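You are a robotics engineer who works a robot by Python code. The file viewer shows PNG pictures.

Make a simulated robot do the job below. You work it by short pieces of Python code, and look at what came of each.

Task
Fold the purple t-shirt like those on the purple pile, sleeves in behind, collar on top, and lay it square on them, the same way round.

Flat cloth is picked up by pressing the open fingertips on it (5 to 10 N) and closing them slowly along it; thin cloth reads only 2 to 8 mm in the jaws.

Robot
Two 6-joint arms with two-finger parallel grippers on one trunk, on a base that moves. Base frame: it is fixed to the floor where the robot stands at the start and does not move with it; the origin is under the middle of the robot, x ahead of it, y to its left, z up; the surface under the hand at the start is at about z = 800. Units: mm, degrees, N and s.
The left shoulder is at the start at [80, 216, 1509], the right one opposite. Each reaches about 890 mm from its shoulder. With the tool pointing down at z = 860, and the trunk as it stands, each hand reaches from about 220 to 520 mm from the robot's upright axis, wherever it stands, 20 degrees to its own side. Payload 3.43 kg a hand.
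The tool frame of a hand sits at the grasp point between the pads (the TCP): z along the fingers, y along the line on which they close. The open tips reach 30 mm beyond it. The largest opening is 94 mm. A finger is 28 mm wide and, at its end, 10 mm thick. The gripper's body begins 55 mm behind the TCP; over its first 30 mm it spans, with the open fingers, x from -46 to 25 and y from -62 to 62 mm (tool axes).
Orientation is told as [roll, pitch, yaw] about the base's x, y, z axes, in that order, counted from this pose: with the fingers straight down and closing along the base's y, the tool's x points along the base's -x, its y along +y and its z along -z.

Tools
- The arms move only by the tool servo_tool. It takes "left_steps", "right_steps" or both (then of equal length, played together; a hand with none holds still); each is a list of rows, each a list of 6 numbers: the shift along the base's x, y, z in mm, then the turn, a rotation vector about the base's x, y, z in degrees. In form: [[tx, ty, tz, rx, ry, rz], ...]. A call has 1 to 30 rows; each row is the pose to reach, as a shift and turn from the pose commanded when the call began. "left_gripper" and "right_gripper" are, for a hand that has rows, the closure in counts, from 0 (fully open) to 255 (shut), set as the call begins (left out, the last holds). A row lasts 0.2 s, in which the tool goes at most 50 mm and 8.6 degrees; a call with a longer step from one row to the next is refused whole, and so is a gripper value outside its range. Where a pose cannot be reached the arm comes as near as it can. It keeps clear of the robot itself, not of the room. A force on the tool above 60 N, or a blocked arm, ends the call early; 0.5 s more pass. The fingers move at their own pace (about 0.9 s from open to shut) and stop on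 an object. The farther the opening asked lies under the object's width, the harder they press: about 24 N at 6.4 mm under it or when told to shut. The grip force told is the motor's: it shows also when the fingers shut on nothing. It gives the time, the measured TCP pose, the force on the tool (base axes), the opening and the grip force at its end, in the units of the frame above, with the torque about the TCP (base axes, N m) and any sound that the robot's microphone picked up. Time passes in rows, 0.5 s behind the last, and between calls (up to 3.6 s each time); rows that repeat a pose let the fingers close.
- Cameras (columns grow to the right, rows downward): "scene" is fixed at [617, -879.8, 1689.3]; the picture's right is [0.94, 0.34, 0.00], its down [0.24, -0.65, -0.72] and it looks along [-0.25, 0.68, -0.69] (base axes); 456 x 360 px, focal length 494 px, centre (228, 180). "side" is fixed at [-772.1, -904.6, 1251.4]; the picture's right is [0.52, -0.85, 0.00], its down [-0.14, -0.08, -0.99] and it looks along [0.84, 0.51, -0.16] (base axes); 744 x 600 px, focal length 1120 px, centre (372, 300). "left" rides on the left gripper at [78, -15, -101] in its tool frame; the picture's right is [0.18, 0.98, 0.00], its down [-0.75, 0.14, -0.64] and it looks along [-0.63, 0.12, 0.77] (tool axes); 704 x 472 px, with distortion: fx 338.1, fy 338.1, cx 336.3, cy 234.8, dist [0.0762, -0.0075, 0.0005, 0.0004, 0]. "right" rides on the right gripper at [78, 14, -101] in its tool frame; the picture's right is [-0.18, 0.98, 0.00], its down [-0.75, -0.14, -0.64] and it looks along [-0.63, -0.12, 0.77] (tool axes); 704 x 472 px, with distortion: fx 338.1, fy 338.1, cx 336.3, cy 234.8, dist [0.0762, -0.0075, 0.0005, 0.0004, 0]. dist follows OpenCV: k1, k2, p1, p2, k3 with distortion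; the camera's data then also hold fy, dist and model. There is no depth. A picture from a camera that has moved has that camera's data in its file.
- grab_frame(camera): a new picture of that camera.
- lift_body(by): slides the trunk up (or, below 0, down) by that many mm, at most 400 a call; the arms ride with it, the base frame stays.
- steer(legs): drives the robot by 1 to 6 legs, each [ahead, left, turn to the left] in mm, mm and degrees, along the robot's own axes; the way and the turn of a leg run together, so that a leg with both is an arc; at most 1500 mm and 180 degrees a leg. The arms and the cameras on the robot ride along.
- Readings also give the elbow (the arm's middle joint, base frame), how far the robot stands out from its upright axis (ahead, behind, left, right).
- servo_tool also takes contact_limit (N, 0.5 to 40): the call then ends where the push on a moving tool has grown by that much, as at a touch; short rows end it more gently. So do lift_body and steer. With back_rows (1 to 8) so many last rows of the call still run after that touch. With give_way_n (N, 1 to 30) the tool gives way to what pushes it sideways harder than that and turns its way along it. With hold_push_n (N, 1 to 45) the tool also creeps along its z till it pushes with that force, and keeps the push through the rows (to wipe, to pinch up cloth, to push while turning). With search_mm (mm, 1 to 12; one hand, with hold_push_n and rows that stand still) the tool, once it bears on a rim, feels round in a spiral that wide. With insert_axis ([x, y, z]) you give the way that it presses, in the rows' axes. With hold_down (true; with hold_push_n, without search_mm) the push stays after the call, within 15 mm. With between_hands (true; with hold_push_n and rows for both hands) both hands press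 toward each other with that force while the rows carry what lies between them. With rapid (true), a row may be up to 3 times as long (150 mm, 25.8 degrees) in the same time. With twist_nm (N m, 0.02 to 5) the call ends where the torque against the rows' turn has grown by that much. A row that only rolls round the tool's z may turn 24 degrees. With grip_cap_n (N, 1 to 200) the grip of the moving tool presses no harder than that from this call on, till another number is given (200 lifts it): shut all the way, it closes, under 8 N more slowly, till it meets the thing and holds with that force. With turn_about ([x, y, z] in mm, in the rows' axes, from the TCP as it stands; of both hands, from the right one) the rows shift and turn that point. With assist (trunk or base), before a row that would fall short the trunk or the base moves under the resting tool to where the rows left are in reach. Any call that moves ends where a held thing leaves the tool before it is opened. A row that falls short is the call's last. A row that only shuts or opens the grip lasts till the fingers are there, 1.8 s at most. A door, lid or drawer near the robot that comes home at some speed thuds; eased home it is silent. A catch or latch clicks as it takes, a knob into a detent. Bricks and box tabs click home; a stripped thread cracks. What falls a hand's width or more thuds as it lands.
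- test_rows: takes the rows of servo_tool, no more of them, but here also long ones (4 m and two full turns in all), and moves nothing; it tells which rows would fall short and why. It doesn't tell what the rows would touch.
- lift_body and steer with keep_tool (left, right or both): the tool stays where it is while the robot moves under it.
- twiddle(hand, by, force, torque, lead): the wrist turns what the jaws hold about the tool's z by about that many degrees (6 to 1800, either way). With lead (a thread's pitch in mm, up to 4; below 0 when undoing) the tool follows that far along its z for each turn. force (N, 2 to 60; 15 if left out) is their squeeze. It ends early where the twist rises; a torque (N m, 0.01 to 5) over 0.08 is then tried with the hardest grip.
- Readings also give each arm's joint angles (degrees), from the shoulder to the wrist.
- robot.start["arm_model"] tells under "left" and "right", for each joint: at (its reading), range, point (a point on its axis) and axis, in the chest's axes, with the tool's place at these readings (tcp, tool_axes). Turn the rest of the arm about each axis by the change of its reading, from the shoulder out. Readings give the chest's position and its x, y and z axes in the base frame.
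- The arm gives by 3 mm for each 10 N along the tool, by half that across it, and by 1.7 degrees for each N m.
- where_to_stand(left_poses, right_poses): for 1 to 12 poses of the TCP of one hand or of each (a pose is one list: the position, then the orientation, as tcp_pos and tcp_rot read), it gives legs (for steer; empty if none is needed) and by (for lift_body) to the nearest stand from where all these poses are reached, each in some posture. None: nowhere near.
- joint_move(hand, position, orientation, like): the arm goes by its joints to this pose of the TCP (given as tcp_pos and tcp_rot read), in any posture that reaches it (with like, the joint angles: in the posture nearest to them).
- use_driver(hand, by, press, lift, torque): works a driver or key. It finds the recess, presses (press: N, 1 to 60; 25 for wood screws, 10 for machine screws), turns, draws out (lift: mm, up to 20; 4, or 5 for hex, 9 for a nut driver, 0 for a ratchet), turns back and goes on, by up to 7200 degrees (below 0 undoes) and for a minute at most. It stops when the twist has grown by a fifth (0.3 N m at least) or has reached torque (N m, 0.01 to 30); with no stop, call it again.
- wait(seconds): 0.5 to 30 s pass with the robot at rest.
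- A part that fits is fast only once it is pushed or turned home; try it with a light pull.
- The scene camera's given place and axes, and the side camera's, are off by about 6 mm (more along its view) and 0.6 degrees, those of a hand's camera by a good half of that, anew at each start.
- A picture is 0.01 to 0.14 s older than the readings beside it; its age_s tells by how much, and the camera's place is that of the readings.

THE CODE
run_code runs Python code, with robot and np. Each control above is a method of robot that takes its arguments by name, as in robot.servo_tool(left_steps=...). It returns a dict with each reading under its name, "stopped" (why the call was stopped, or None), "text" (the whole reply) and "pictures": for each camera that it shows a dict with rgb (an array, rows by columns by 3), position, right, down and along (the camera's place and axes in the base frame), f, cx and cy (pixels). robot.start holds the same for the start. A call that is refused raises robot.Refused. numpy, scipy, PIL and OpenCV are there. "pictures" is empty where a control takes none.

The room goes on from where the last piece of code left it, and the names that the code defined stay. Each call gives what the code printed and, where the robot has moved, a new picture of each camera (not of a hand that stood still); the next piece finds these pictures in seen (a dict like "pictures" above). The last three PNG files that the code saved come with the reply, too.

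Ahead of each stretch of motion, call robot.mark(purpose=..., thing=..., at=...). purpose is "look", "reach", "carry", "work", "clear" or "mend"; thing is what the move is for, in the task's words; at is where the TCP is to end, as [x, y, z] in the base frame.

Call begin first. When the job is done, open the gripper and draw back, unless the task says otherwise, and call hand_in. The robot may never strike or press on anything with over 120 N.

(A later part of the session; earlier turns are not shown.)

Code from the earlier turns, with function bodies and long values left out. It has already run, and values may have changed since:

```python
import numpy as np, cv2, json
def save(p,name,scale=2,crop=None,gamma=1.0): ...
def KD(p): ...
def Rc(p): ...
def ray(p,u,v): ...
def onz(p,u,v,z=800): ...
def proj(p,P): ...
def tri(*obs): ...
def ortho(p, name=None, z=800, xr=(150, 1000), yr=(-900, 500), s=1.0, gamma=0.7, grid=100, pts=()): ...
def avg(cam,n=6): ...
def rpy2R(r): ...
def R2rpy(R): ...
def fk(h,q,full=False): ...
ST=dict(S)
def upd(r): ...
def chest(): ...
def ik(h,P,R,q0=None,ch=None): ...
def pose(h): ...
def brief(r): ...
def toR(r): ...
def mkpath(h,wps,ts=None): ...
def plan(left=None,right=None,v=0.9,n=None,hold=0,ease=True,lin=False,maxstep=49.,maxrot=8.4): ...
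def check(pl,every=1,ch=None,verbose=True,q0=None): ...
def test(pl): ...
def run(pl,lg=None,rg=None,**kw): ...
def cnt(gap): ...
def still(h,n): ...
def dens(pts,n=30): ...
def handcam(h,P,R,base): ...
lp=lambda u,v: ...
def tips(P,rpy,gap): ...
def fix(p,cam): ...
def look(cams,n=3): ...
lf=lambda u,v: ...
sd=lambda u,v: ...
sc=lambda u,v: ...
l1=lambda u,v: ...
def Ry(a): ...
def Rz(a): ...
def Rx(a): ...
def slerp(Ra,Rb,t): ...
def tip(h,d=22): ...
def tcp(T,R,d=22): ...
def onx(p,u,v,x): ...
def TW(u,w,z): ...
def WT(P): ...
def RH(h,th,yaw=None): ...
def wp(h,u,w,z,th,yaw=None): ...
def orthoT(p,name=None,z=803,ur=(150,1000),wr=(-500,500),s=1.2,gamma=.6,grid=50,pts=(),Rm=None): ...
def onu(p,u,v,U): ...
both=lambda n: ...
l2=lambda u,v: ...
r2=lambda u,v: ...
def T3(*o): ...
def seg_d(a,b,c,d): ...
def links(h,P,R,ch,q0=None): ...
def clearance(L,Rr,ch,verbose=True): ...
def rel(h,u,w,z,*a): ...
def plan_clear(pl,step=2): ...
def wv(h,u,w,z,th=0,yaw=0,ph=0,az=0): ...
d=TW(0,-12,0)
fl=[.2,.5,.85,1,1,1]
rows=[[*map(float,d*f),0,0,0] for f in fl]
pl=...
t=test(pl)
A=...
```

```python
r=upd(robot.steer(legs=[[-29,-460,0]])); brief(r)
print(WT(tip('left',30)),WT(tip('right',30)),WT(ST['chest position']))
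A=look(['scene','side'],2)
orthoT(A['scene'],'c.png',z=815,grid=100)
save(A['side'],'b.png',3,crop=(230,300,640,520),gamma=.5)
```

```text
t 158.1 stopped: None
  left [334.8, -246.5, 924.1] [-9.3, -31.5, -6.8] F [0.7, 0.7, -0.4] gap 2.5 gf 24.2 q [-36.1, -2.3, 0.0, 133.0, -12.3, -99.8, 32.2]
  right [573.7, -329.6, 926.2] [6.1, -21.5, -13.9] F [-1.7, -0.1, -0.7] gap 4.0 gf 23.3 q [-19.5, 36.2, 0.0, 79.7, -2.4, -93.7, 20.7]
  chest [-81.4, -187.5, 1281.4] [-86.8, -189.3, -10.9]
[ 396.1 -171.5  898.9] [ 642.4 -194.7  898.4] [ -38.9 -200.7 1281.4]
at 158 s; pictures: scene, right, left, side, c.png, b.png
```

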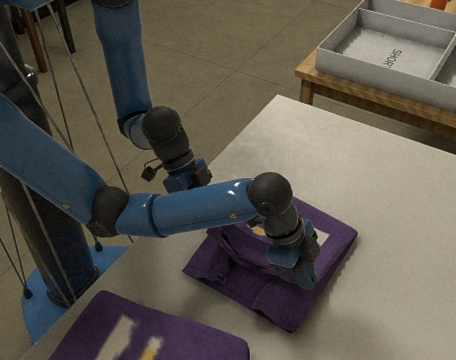

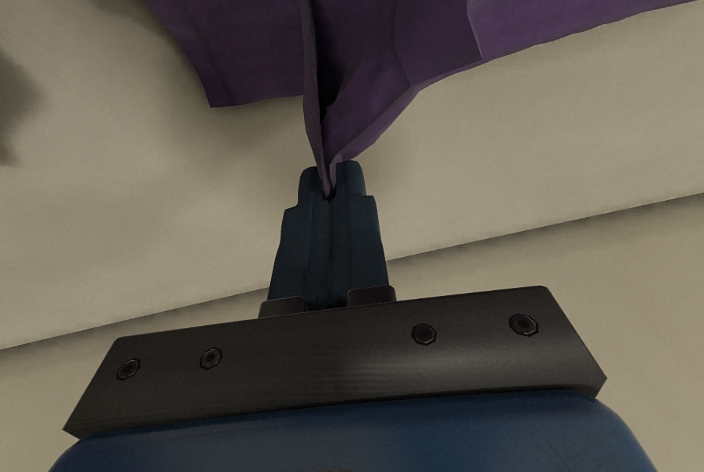

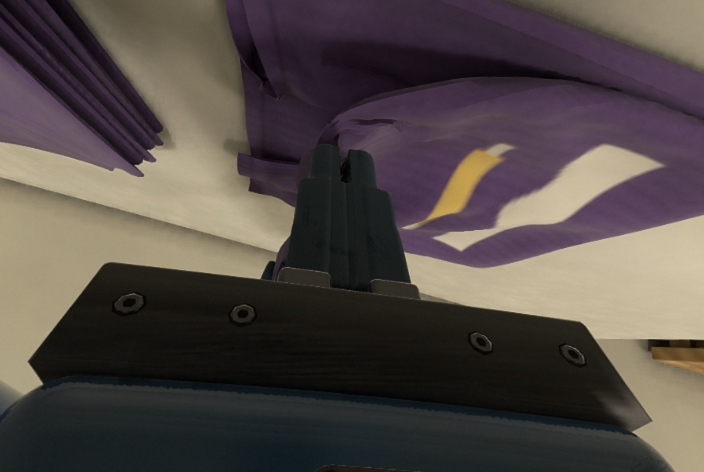

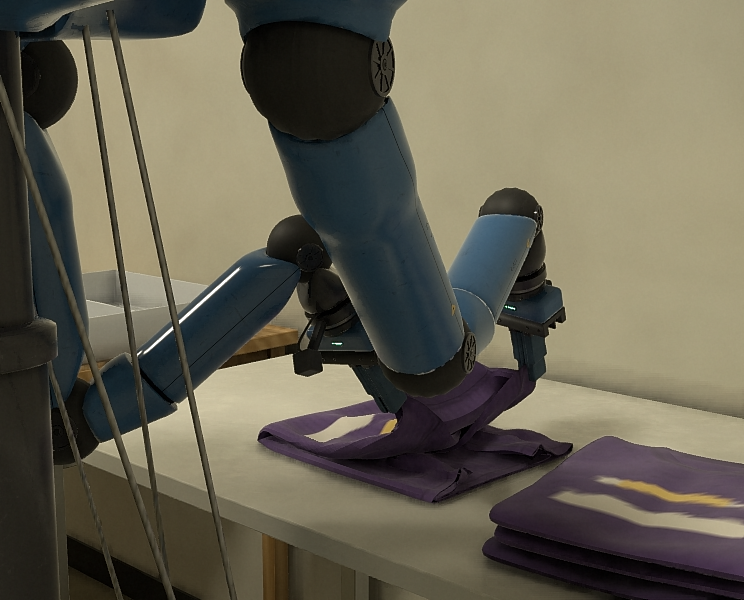

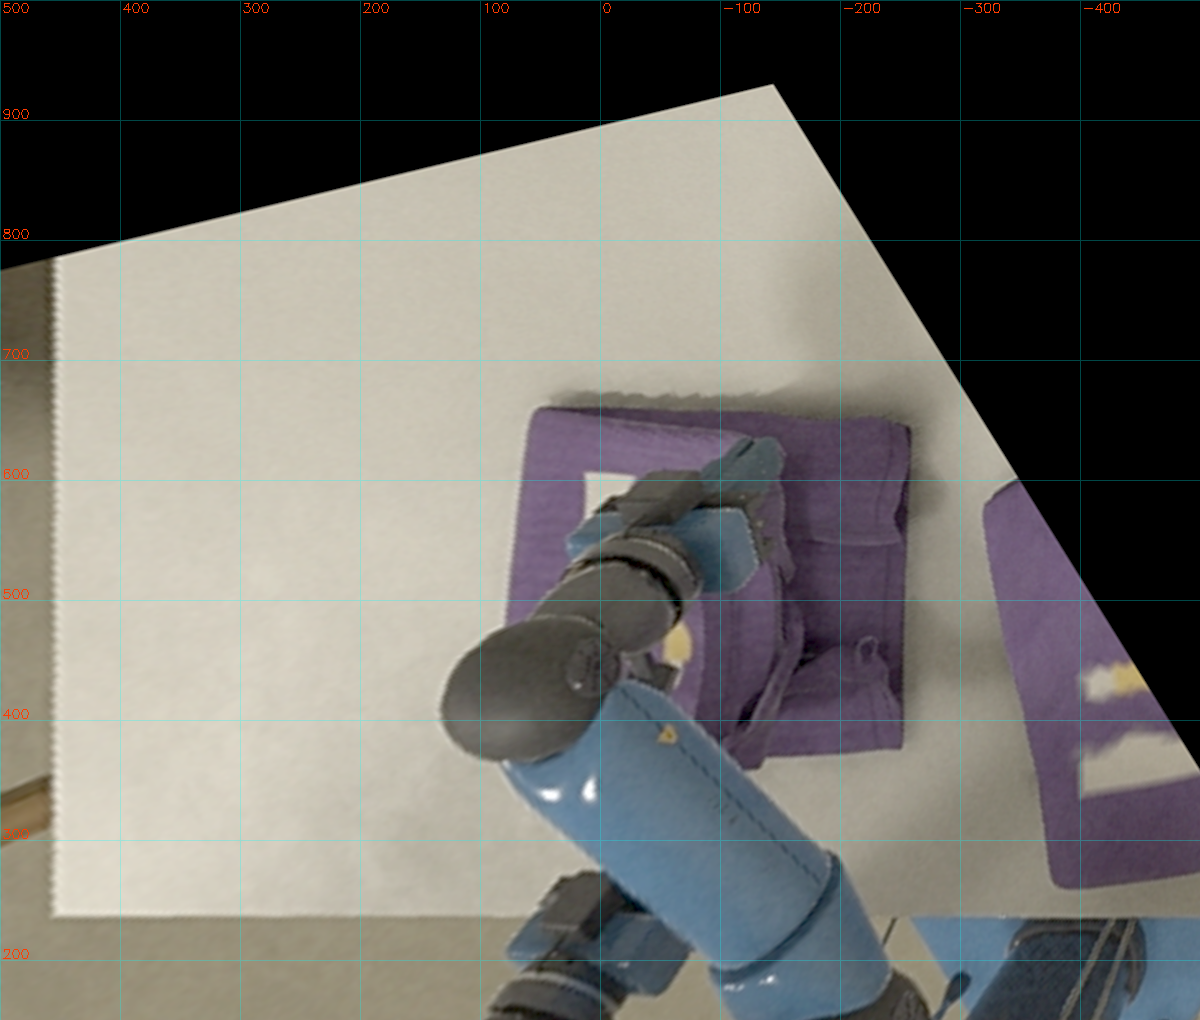

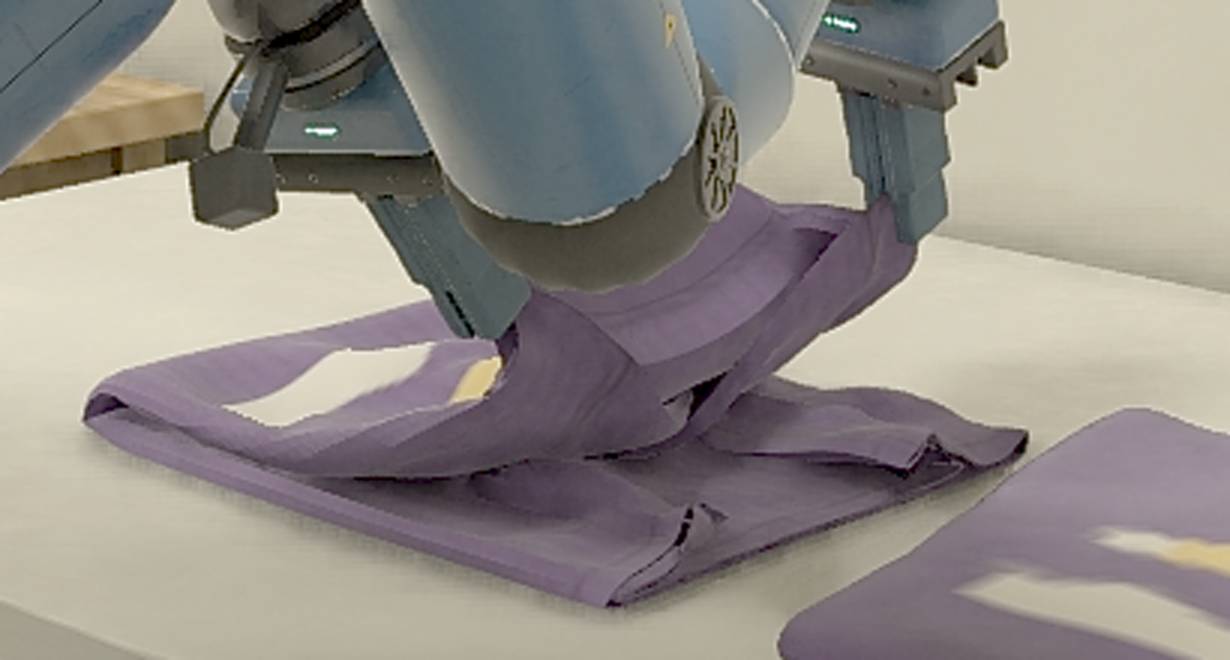

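```python
pl=plan(left=[wv('left',393,-210,880,28,0,-9),wv('left',390,-232,834,24,0,-10)],right=[wv('right',641,-200,872,21,0,10),wv('right',638,-208,834,20,0,14)],v=.4)
check(pl); t=test(pl); plan_clear(pl,2)
if 'short' not in t['text']:
    r=run(pl)
    A=look(['scene','side','left','right'],3)
    orthoT(A['scene'],'c.png',z=822,ur=(250,750),wr=(-400,200),s=2,grid=50)
    save(A['side'],'b.png',3,crop=(230,300,640,520),gamma=.5)
    orthoT(A['left'],'a.png',z=822,ur=(340,720),wr=(-330,150),s=2.4,grid=50)
```

```text
left rows 6 max err 0.0 at 0 qend [-40.8   0.7   0.  119.2  -7.7 -95.   39. ] max dq 3.0
right rows 6 max err 0.0 at 0 qend [-15.1  31.1   0.   76.    6.9 -83.9  19.8] max dq 2.0
every row is in reach
clearances [29, 21, 25]
t 159.9 stopped: None
  left [319.6, -303.2, 860.8] [-11.1, -23.9, -7.9] F [0.1, 0.5, 0.8] gap 2.5 gf 23.8 q [-41.0, 0.5, 0.0, 119.3, -8.0, -94.7, 39.2]
  right [566.5, -344.6, 861.7] [15.0, -19.5, -17.7] F [-1.7, 0.0, -0.9] gap 4.0 gf 24.1 q [-15.1, 30.9, 0.0, 76.3, 7.0, -83.8, 19.9]
  chest [-81.3, -186.6, 1281.4] [-86.7, -189.2, -10.9]
  wall 49.9
at 160 s; pictures: scene, right, left, side, c.png, b.png, a.png
```

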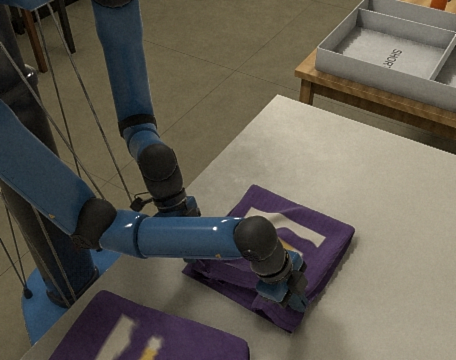

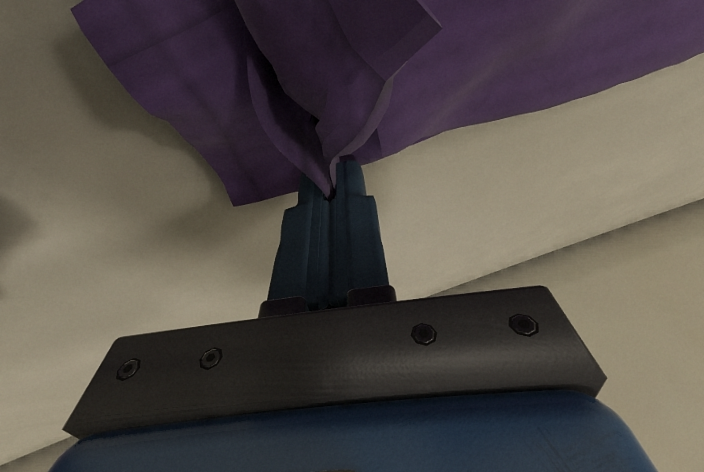

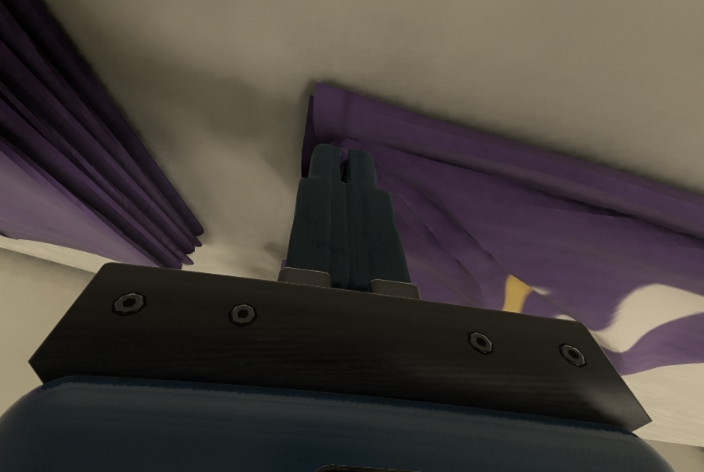

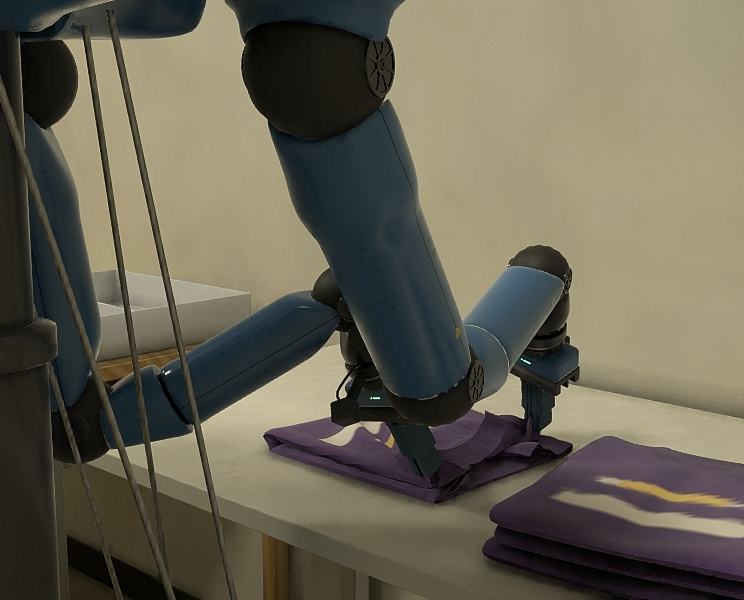

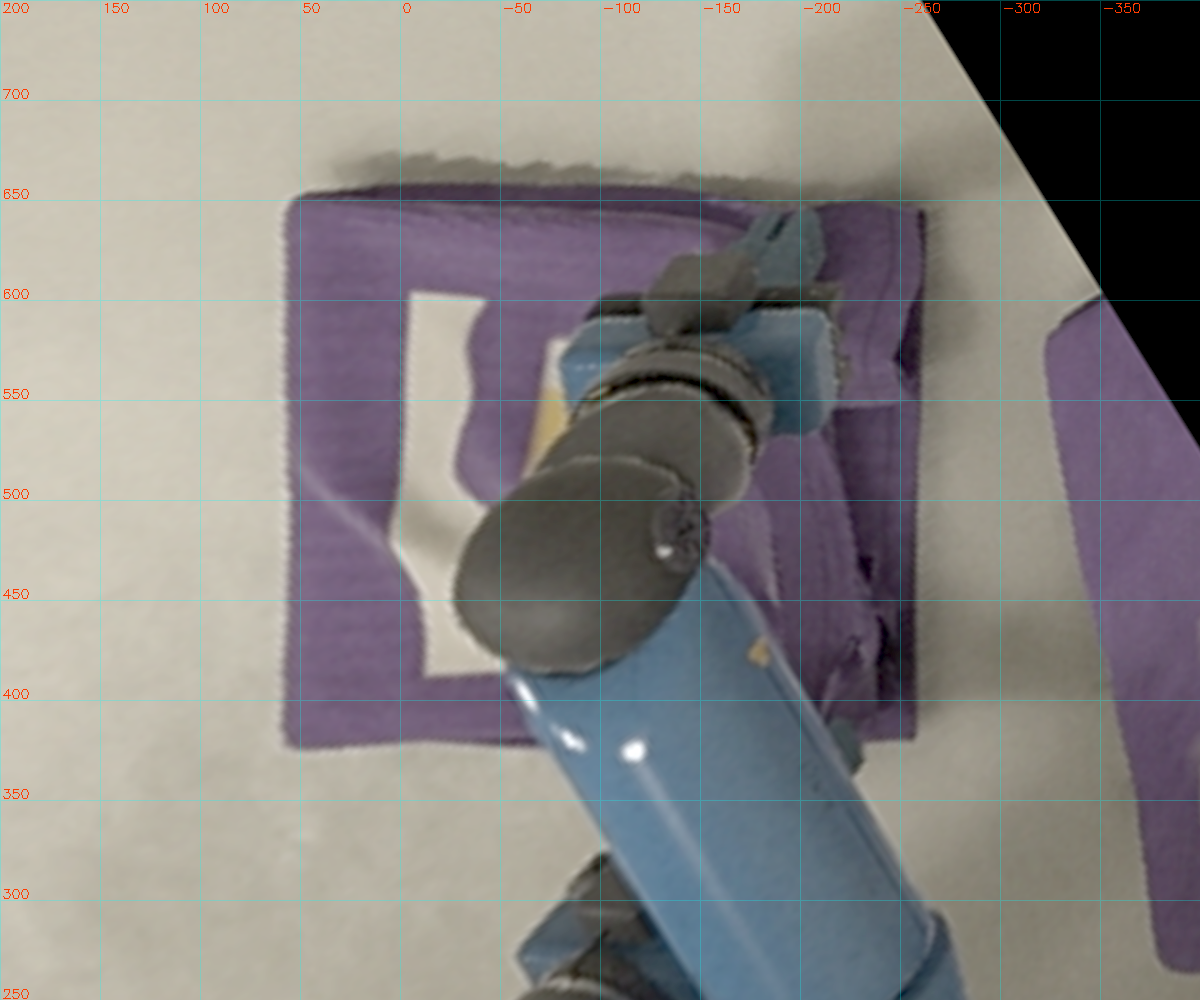

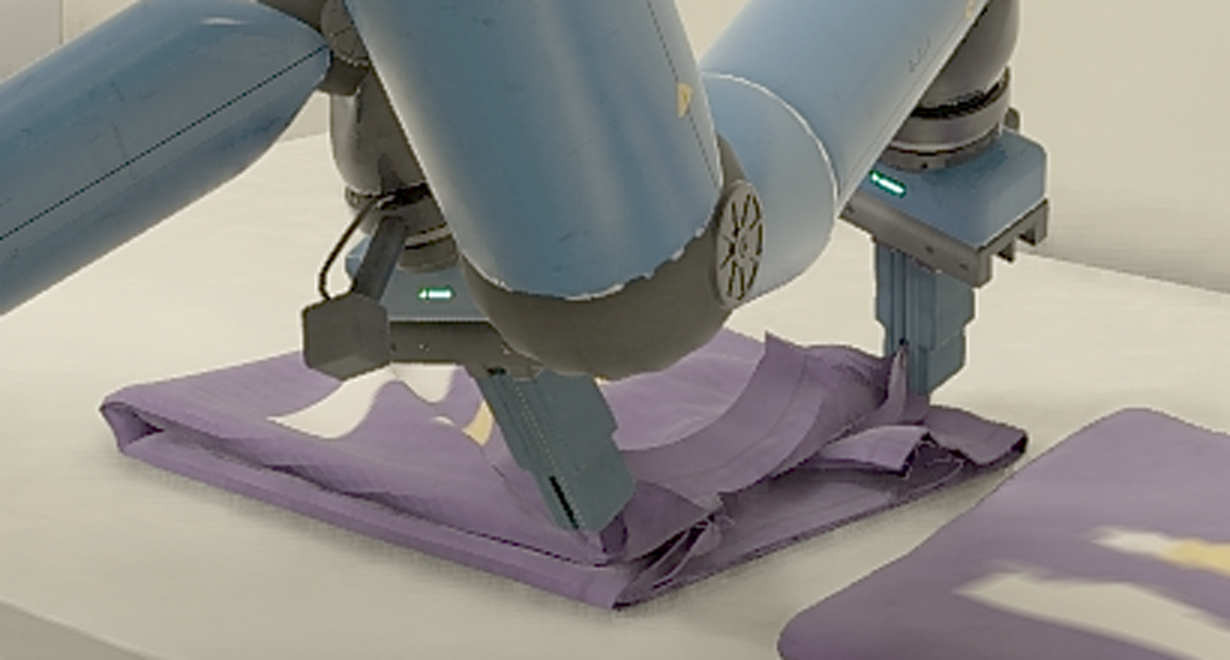

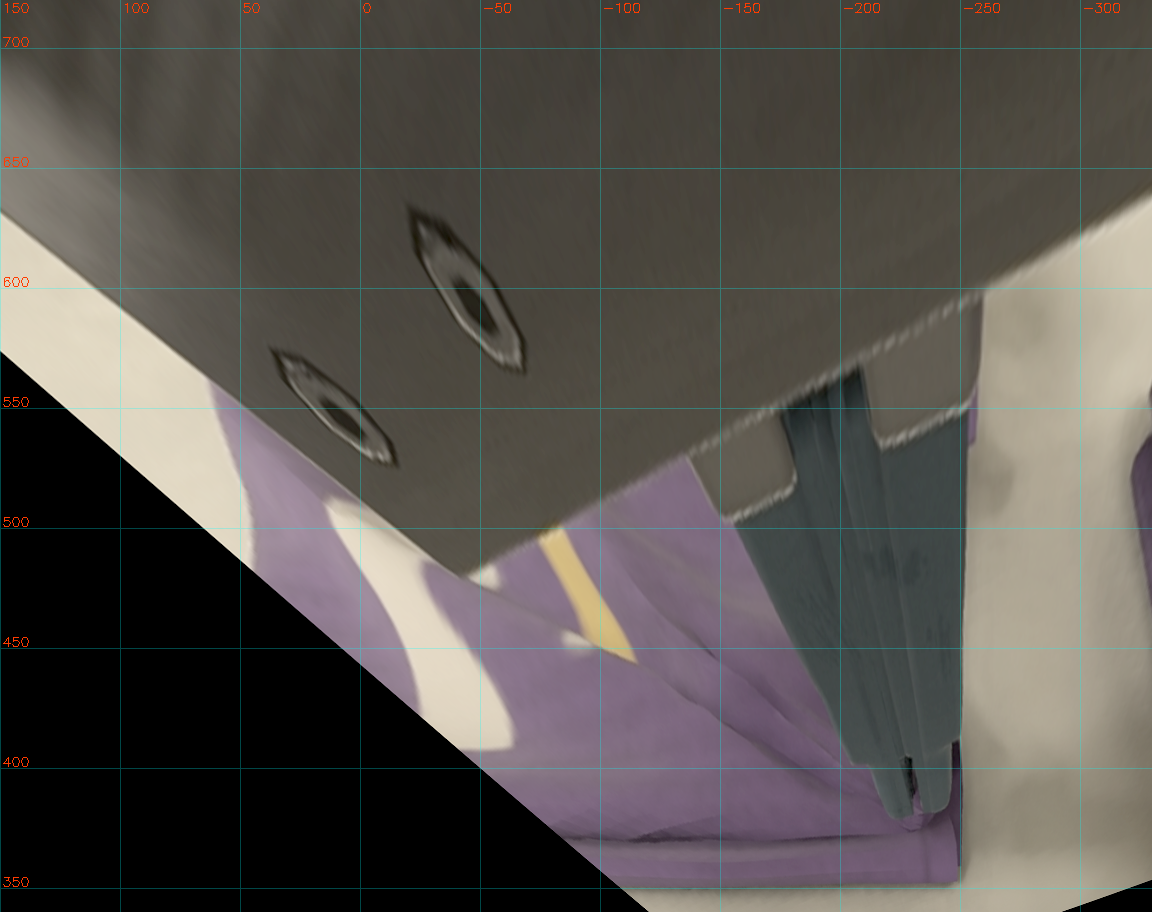

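```python
for phl in(0,8,15):
    print(phl,end=' '); clearance(wv('left',392,-232,832,30,0,phl),wv('right',636,-212,832,12,0,48),chest())
pl=plan(left=[wv('left',392,-232,832,30,0,0)],right=[wv('right',636,-212,832,12,0,48)],v=.9)
check(pl); t=test(pl); plan_clear(pl,1)
```

```text
0 clear 59 ('wrist', 'up') L 0.0 [-47.8   1.7   0.  116.  -21.3 -95.6  39.9] R 0.0 [ -1.6  31.6   0.   63.8  46.6 -79.3   6.3] elbow z 920 992
8 clear 33 ('wrist', 'up') L 0.0 [ -50.9    4.8    0.   112.   -27.7 -100.2   38.1] R 0.0 [ -1.6  31.6   0.   63.8  46.6 -79.3   6.3] elbow z 923 992
15 clear 8 ('wrist', 'up') L 0.0 [ -53.2    7.3    0.   107.9  -33.1 -103.6   36.3] R 0.0 [ -1.6  31.6   0.   63.8  46.6 -79.3   6.3] elbow z 927 992
left rows 6 max err 0.0 at 0 qend [-47.8   1.7   0.  116.  -21.3 -95.6  39.9] max dq 3.0
right rows 6 max err 0.0 at 0 qend [ -1.6  31.6   0.   63.8  46.6 -79.3   6.3] max dq 8.0
every row is in reach
clearances [30, 41, 50, 58, 59, 59]
at 160 s; pictures: scene, side
```

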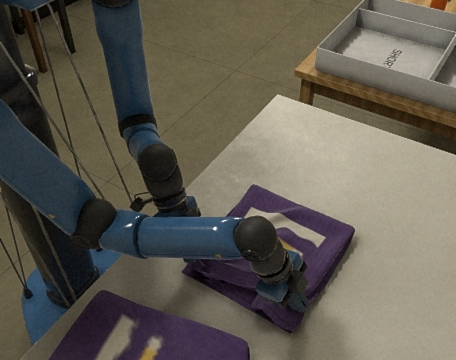

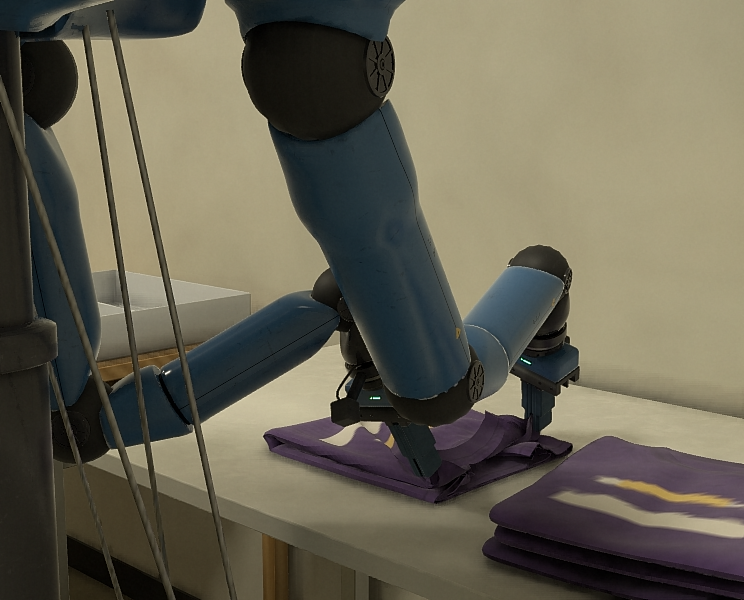

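```python
print(ST.keys() if isinstance(ST,dict) else type(ST))
print(pose('left'),pose('right'))
print(chest())
L=look(['scene','side','left','right'],3)
print(type(L), L.keys() if isinstance(L,dict) else None)
save(L['scene'],'s1.png',2)
save(L['left'],'l1.png',1.5)
save(L['right'],'r1.png',1.5)
import inspect
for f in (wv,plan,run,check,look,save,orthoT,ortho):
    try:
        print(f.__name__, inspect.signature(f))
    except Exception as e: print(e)
```

```text
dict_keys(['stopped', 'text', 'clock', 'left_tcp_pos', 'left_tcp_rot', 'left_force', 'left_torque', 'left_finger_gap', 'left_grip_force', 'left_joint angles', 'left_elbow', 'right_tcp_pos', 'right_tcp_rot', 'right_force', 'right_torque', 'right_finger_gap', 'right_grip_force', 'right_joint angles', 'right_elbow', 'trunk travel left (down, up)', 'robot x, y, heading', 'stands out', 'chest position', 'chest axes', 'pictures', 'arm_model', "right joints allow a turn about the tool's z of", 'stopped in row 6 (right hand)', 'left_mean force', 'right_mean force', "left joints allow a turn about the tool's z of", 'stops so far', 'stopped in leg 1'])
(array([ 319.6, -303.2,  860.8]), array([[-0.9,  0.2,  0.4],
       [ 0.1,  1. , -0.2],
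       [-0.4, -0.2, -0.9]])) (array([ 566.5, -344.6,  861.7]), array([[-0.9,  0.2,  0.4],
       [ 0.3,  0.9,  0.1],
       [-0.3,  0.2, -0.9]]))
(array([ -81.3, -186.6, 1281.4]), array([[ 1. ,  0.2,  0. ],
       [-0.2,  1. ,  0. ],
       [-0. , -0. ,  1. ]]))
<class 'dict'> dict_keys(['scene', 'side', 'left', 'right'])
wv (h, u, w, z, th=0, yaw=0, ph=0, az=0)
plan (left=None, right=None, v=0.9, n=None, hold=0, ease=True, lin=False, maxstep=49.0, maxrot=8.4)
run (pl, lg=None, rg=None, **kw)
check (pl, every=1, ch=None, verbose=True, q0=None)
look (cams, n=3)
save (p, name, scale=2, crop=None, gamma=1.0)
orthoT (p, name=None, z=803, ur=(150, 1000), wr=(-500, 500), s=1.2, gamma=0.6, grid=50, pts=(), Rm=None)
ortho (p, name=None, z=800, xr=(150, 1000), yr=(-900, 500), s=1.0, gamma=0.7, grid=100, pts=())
at 160 s; pictures: s1.png, l1.png, r1.png
```

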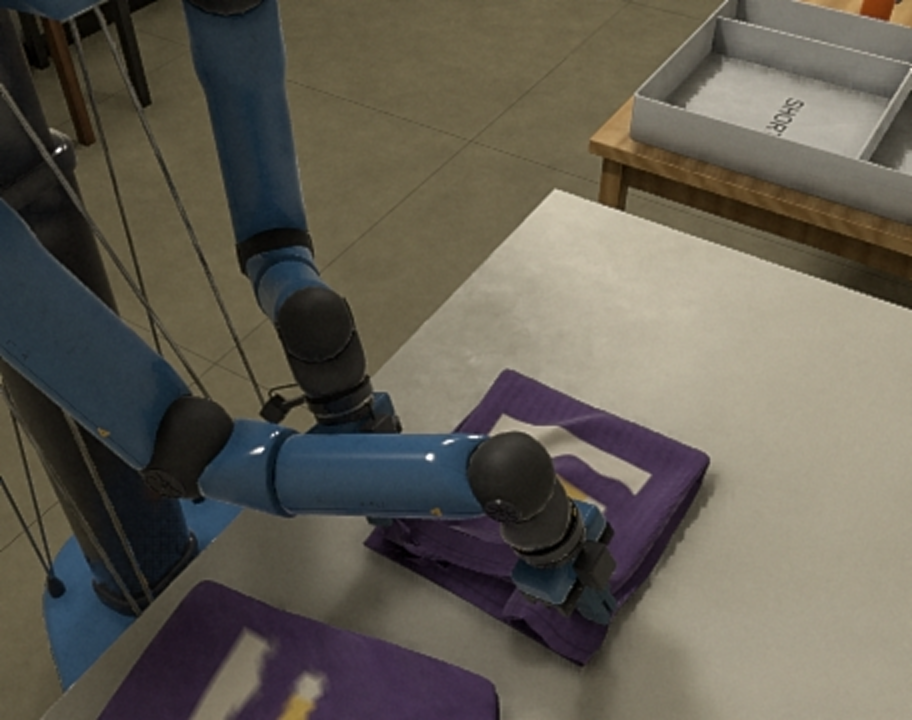

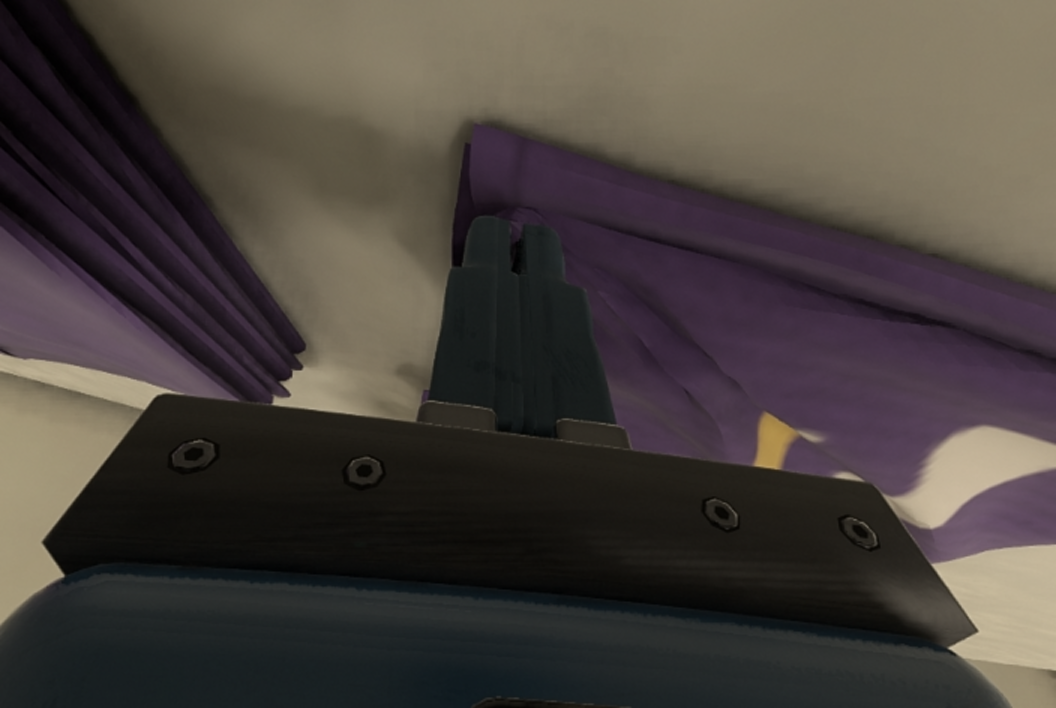

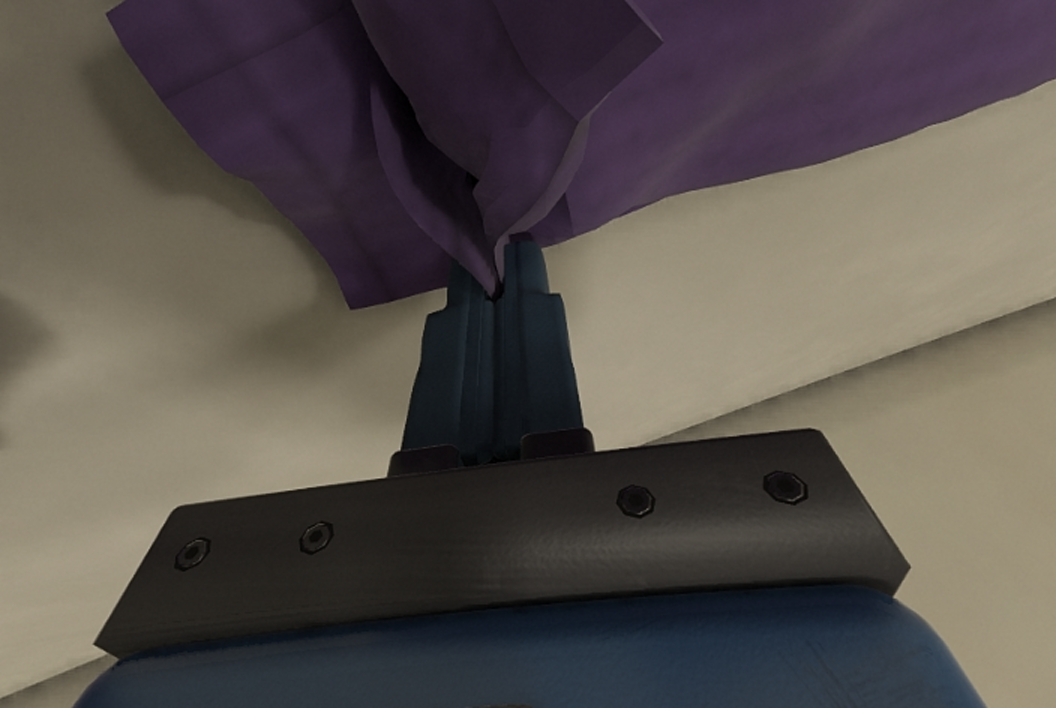

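```python
save(L['side'],'sd.png',1.5)
save(L['scene'],'s2.png',5,crop=(150,160,380,360),gamma=0.7)
print(L['side'].keys())
print(pl.keys(), {k:np.array(v).shape for k,v in pl.items()})
print(check(pl)); print(plan_clear(pl,1))
```

```text
dict_keys(['position', 'right', 'down', 'along', 'f', 'cx', 'cy', 'age_s', 'rgb'])
dict_keys(['left_steps', 'right_steps']) {'left_steps': (6, 6), 'right_steps': (6, 6)}
left rows 6 max err 0.0 at 0 qend [-47.8   1.7   0.  116.  -21.3 -95.6  39.9] max dq 3.0
right rows 6 max err 0.0 at 0 qend [ -1.6  31.6   0.   63.8  46.6 -79.3   6.3] max dq 8.0
{'left': 0.0, 'right': 0.0}
clearances [30, 41, 50, 58, 59, 59]
None
at 160 s; pictures: sd.png, s2.png
```

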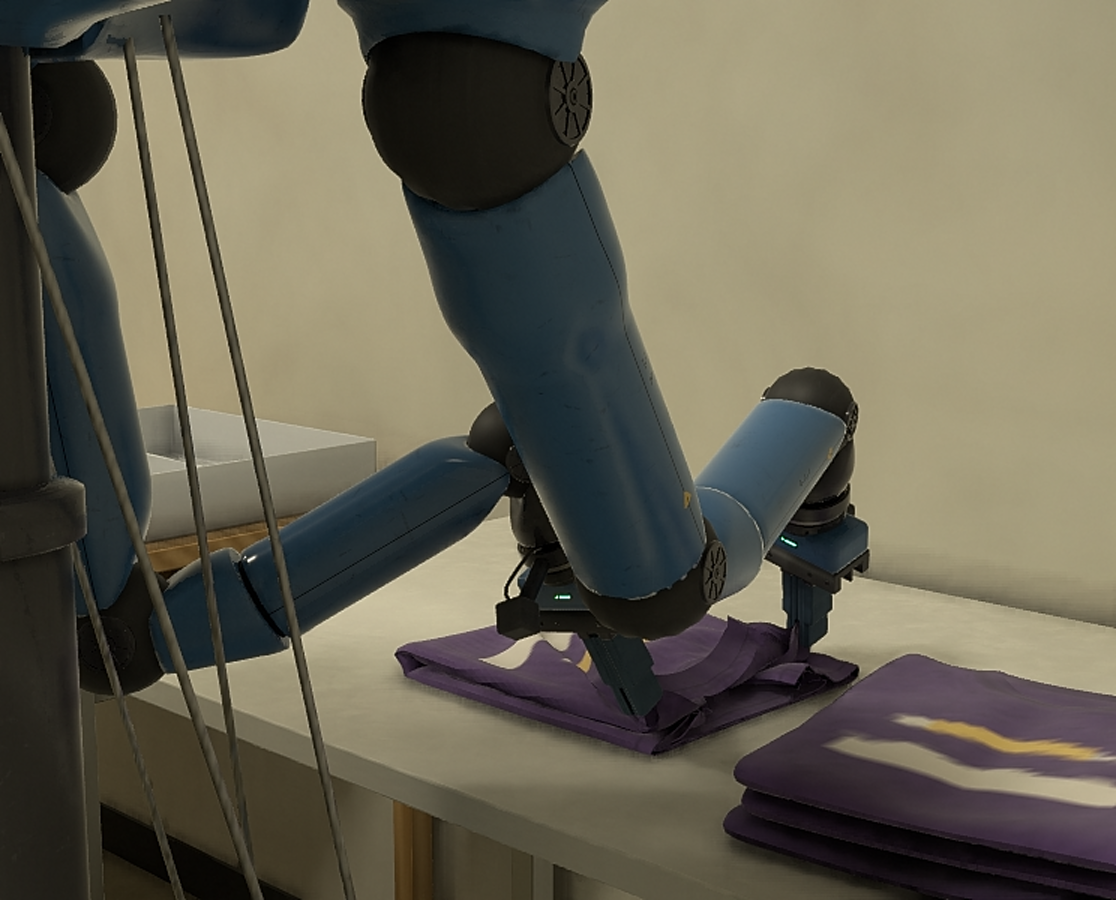

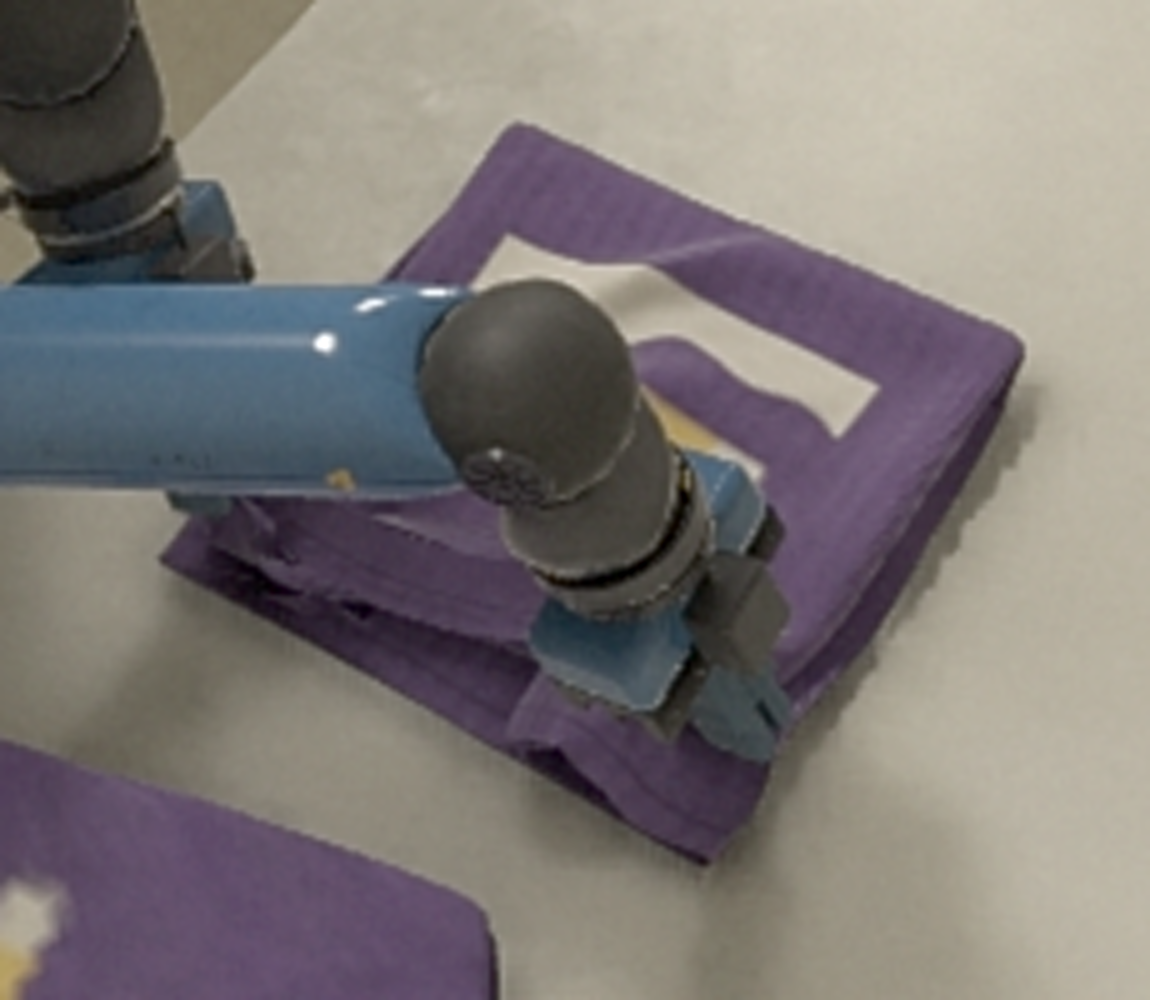

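```python
robot.mark(purpose="work",thing="purple t-shirt collar",at=[float(x) for x in TW(514,-222,860)])
r=run(pl)
brief(r)
L=look(['scene','side','left','right'],2)
save(L['side'],'sd.png',3,crop=(230,330,640,560),gamma=0.7)
save(L['scene'],'s2.png',5,crop=(150,160,380,360),gamma=0.7)
save(L['right'],'r1.png',1.5,gamma=0.7)
```

```text
t 161.9 stopped: None
  left [317.8, -307.7, 858.9] [0.1, -29.6, -12.6] F [0.8, 0.6, -0.8] gap 2.5 gf 23.5 q [-47.7, 1.9, 0.0, 116.1, -21.1, -96.1, 39.7]
  right [563.7, -365.3, 851.8] [48.6, -8.0, -21.4] F [-3.5, 0.0, -2.4] gap 4.0 gf 23.8 q [-1.6, 31.5, 0.0, 64.1, 46.5, -79.5, 6.4]
  chest [-81.4, -186.7, 1281.4] [-86.7, -189.2, -10.9]
  wall 43.4
t 161.9 stopped: None
  left [317.8, -307.7, 858.9] [0.1, -29.6, -12.6] F [0.8, 0.6, -0.8] gap 2.5 gf 23.5 q [-47.7, 1.9, 0.0, 116.1, -21.1, -96.1, 39.7]
  right [563.7, -365.3, 851.8] [48.6, -8.0, -21.4] F [-3.5, 0.0, -2.4] gap 4.0 gf 23.8 q [-1.6, 31.5, 0.0, 64.1, 46.5, -79.5, 6.4]
  chest [-81.4, -186.7, 1281.4] [-86.7, -189.2, -10.9]
at 162 s; pictures: scene, right, left, side, sd.png, s2.png, r1.png
```

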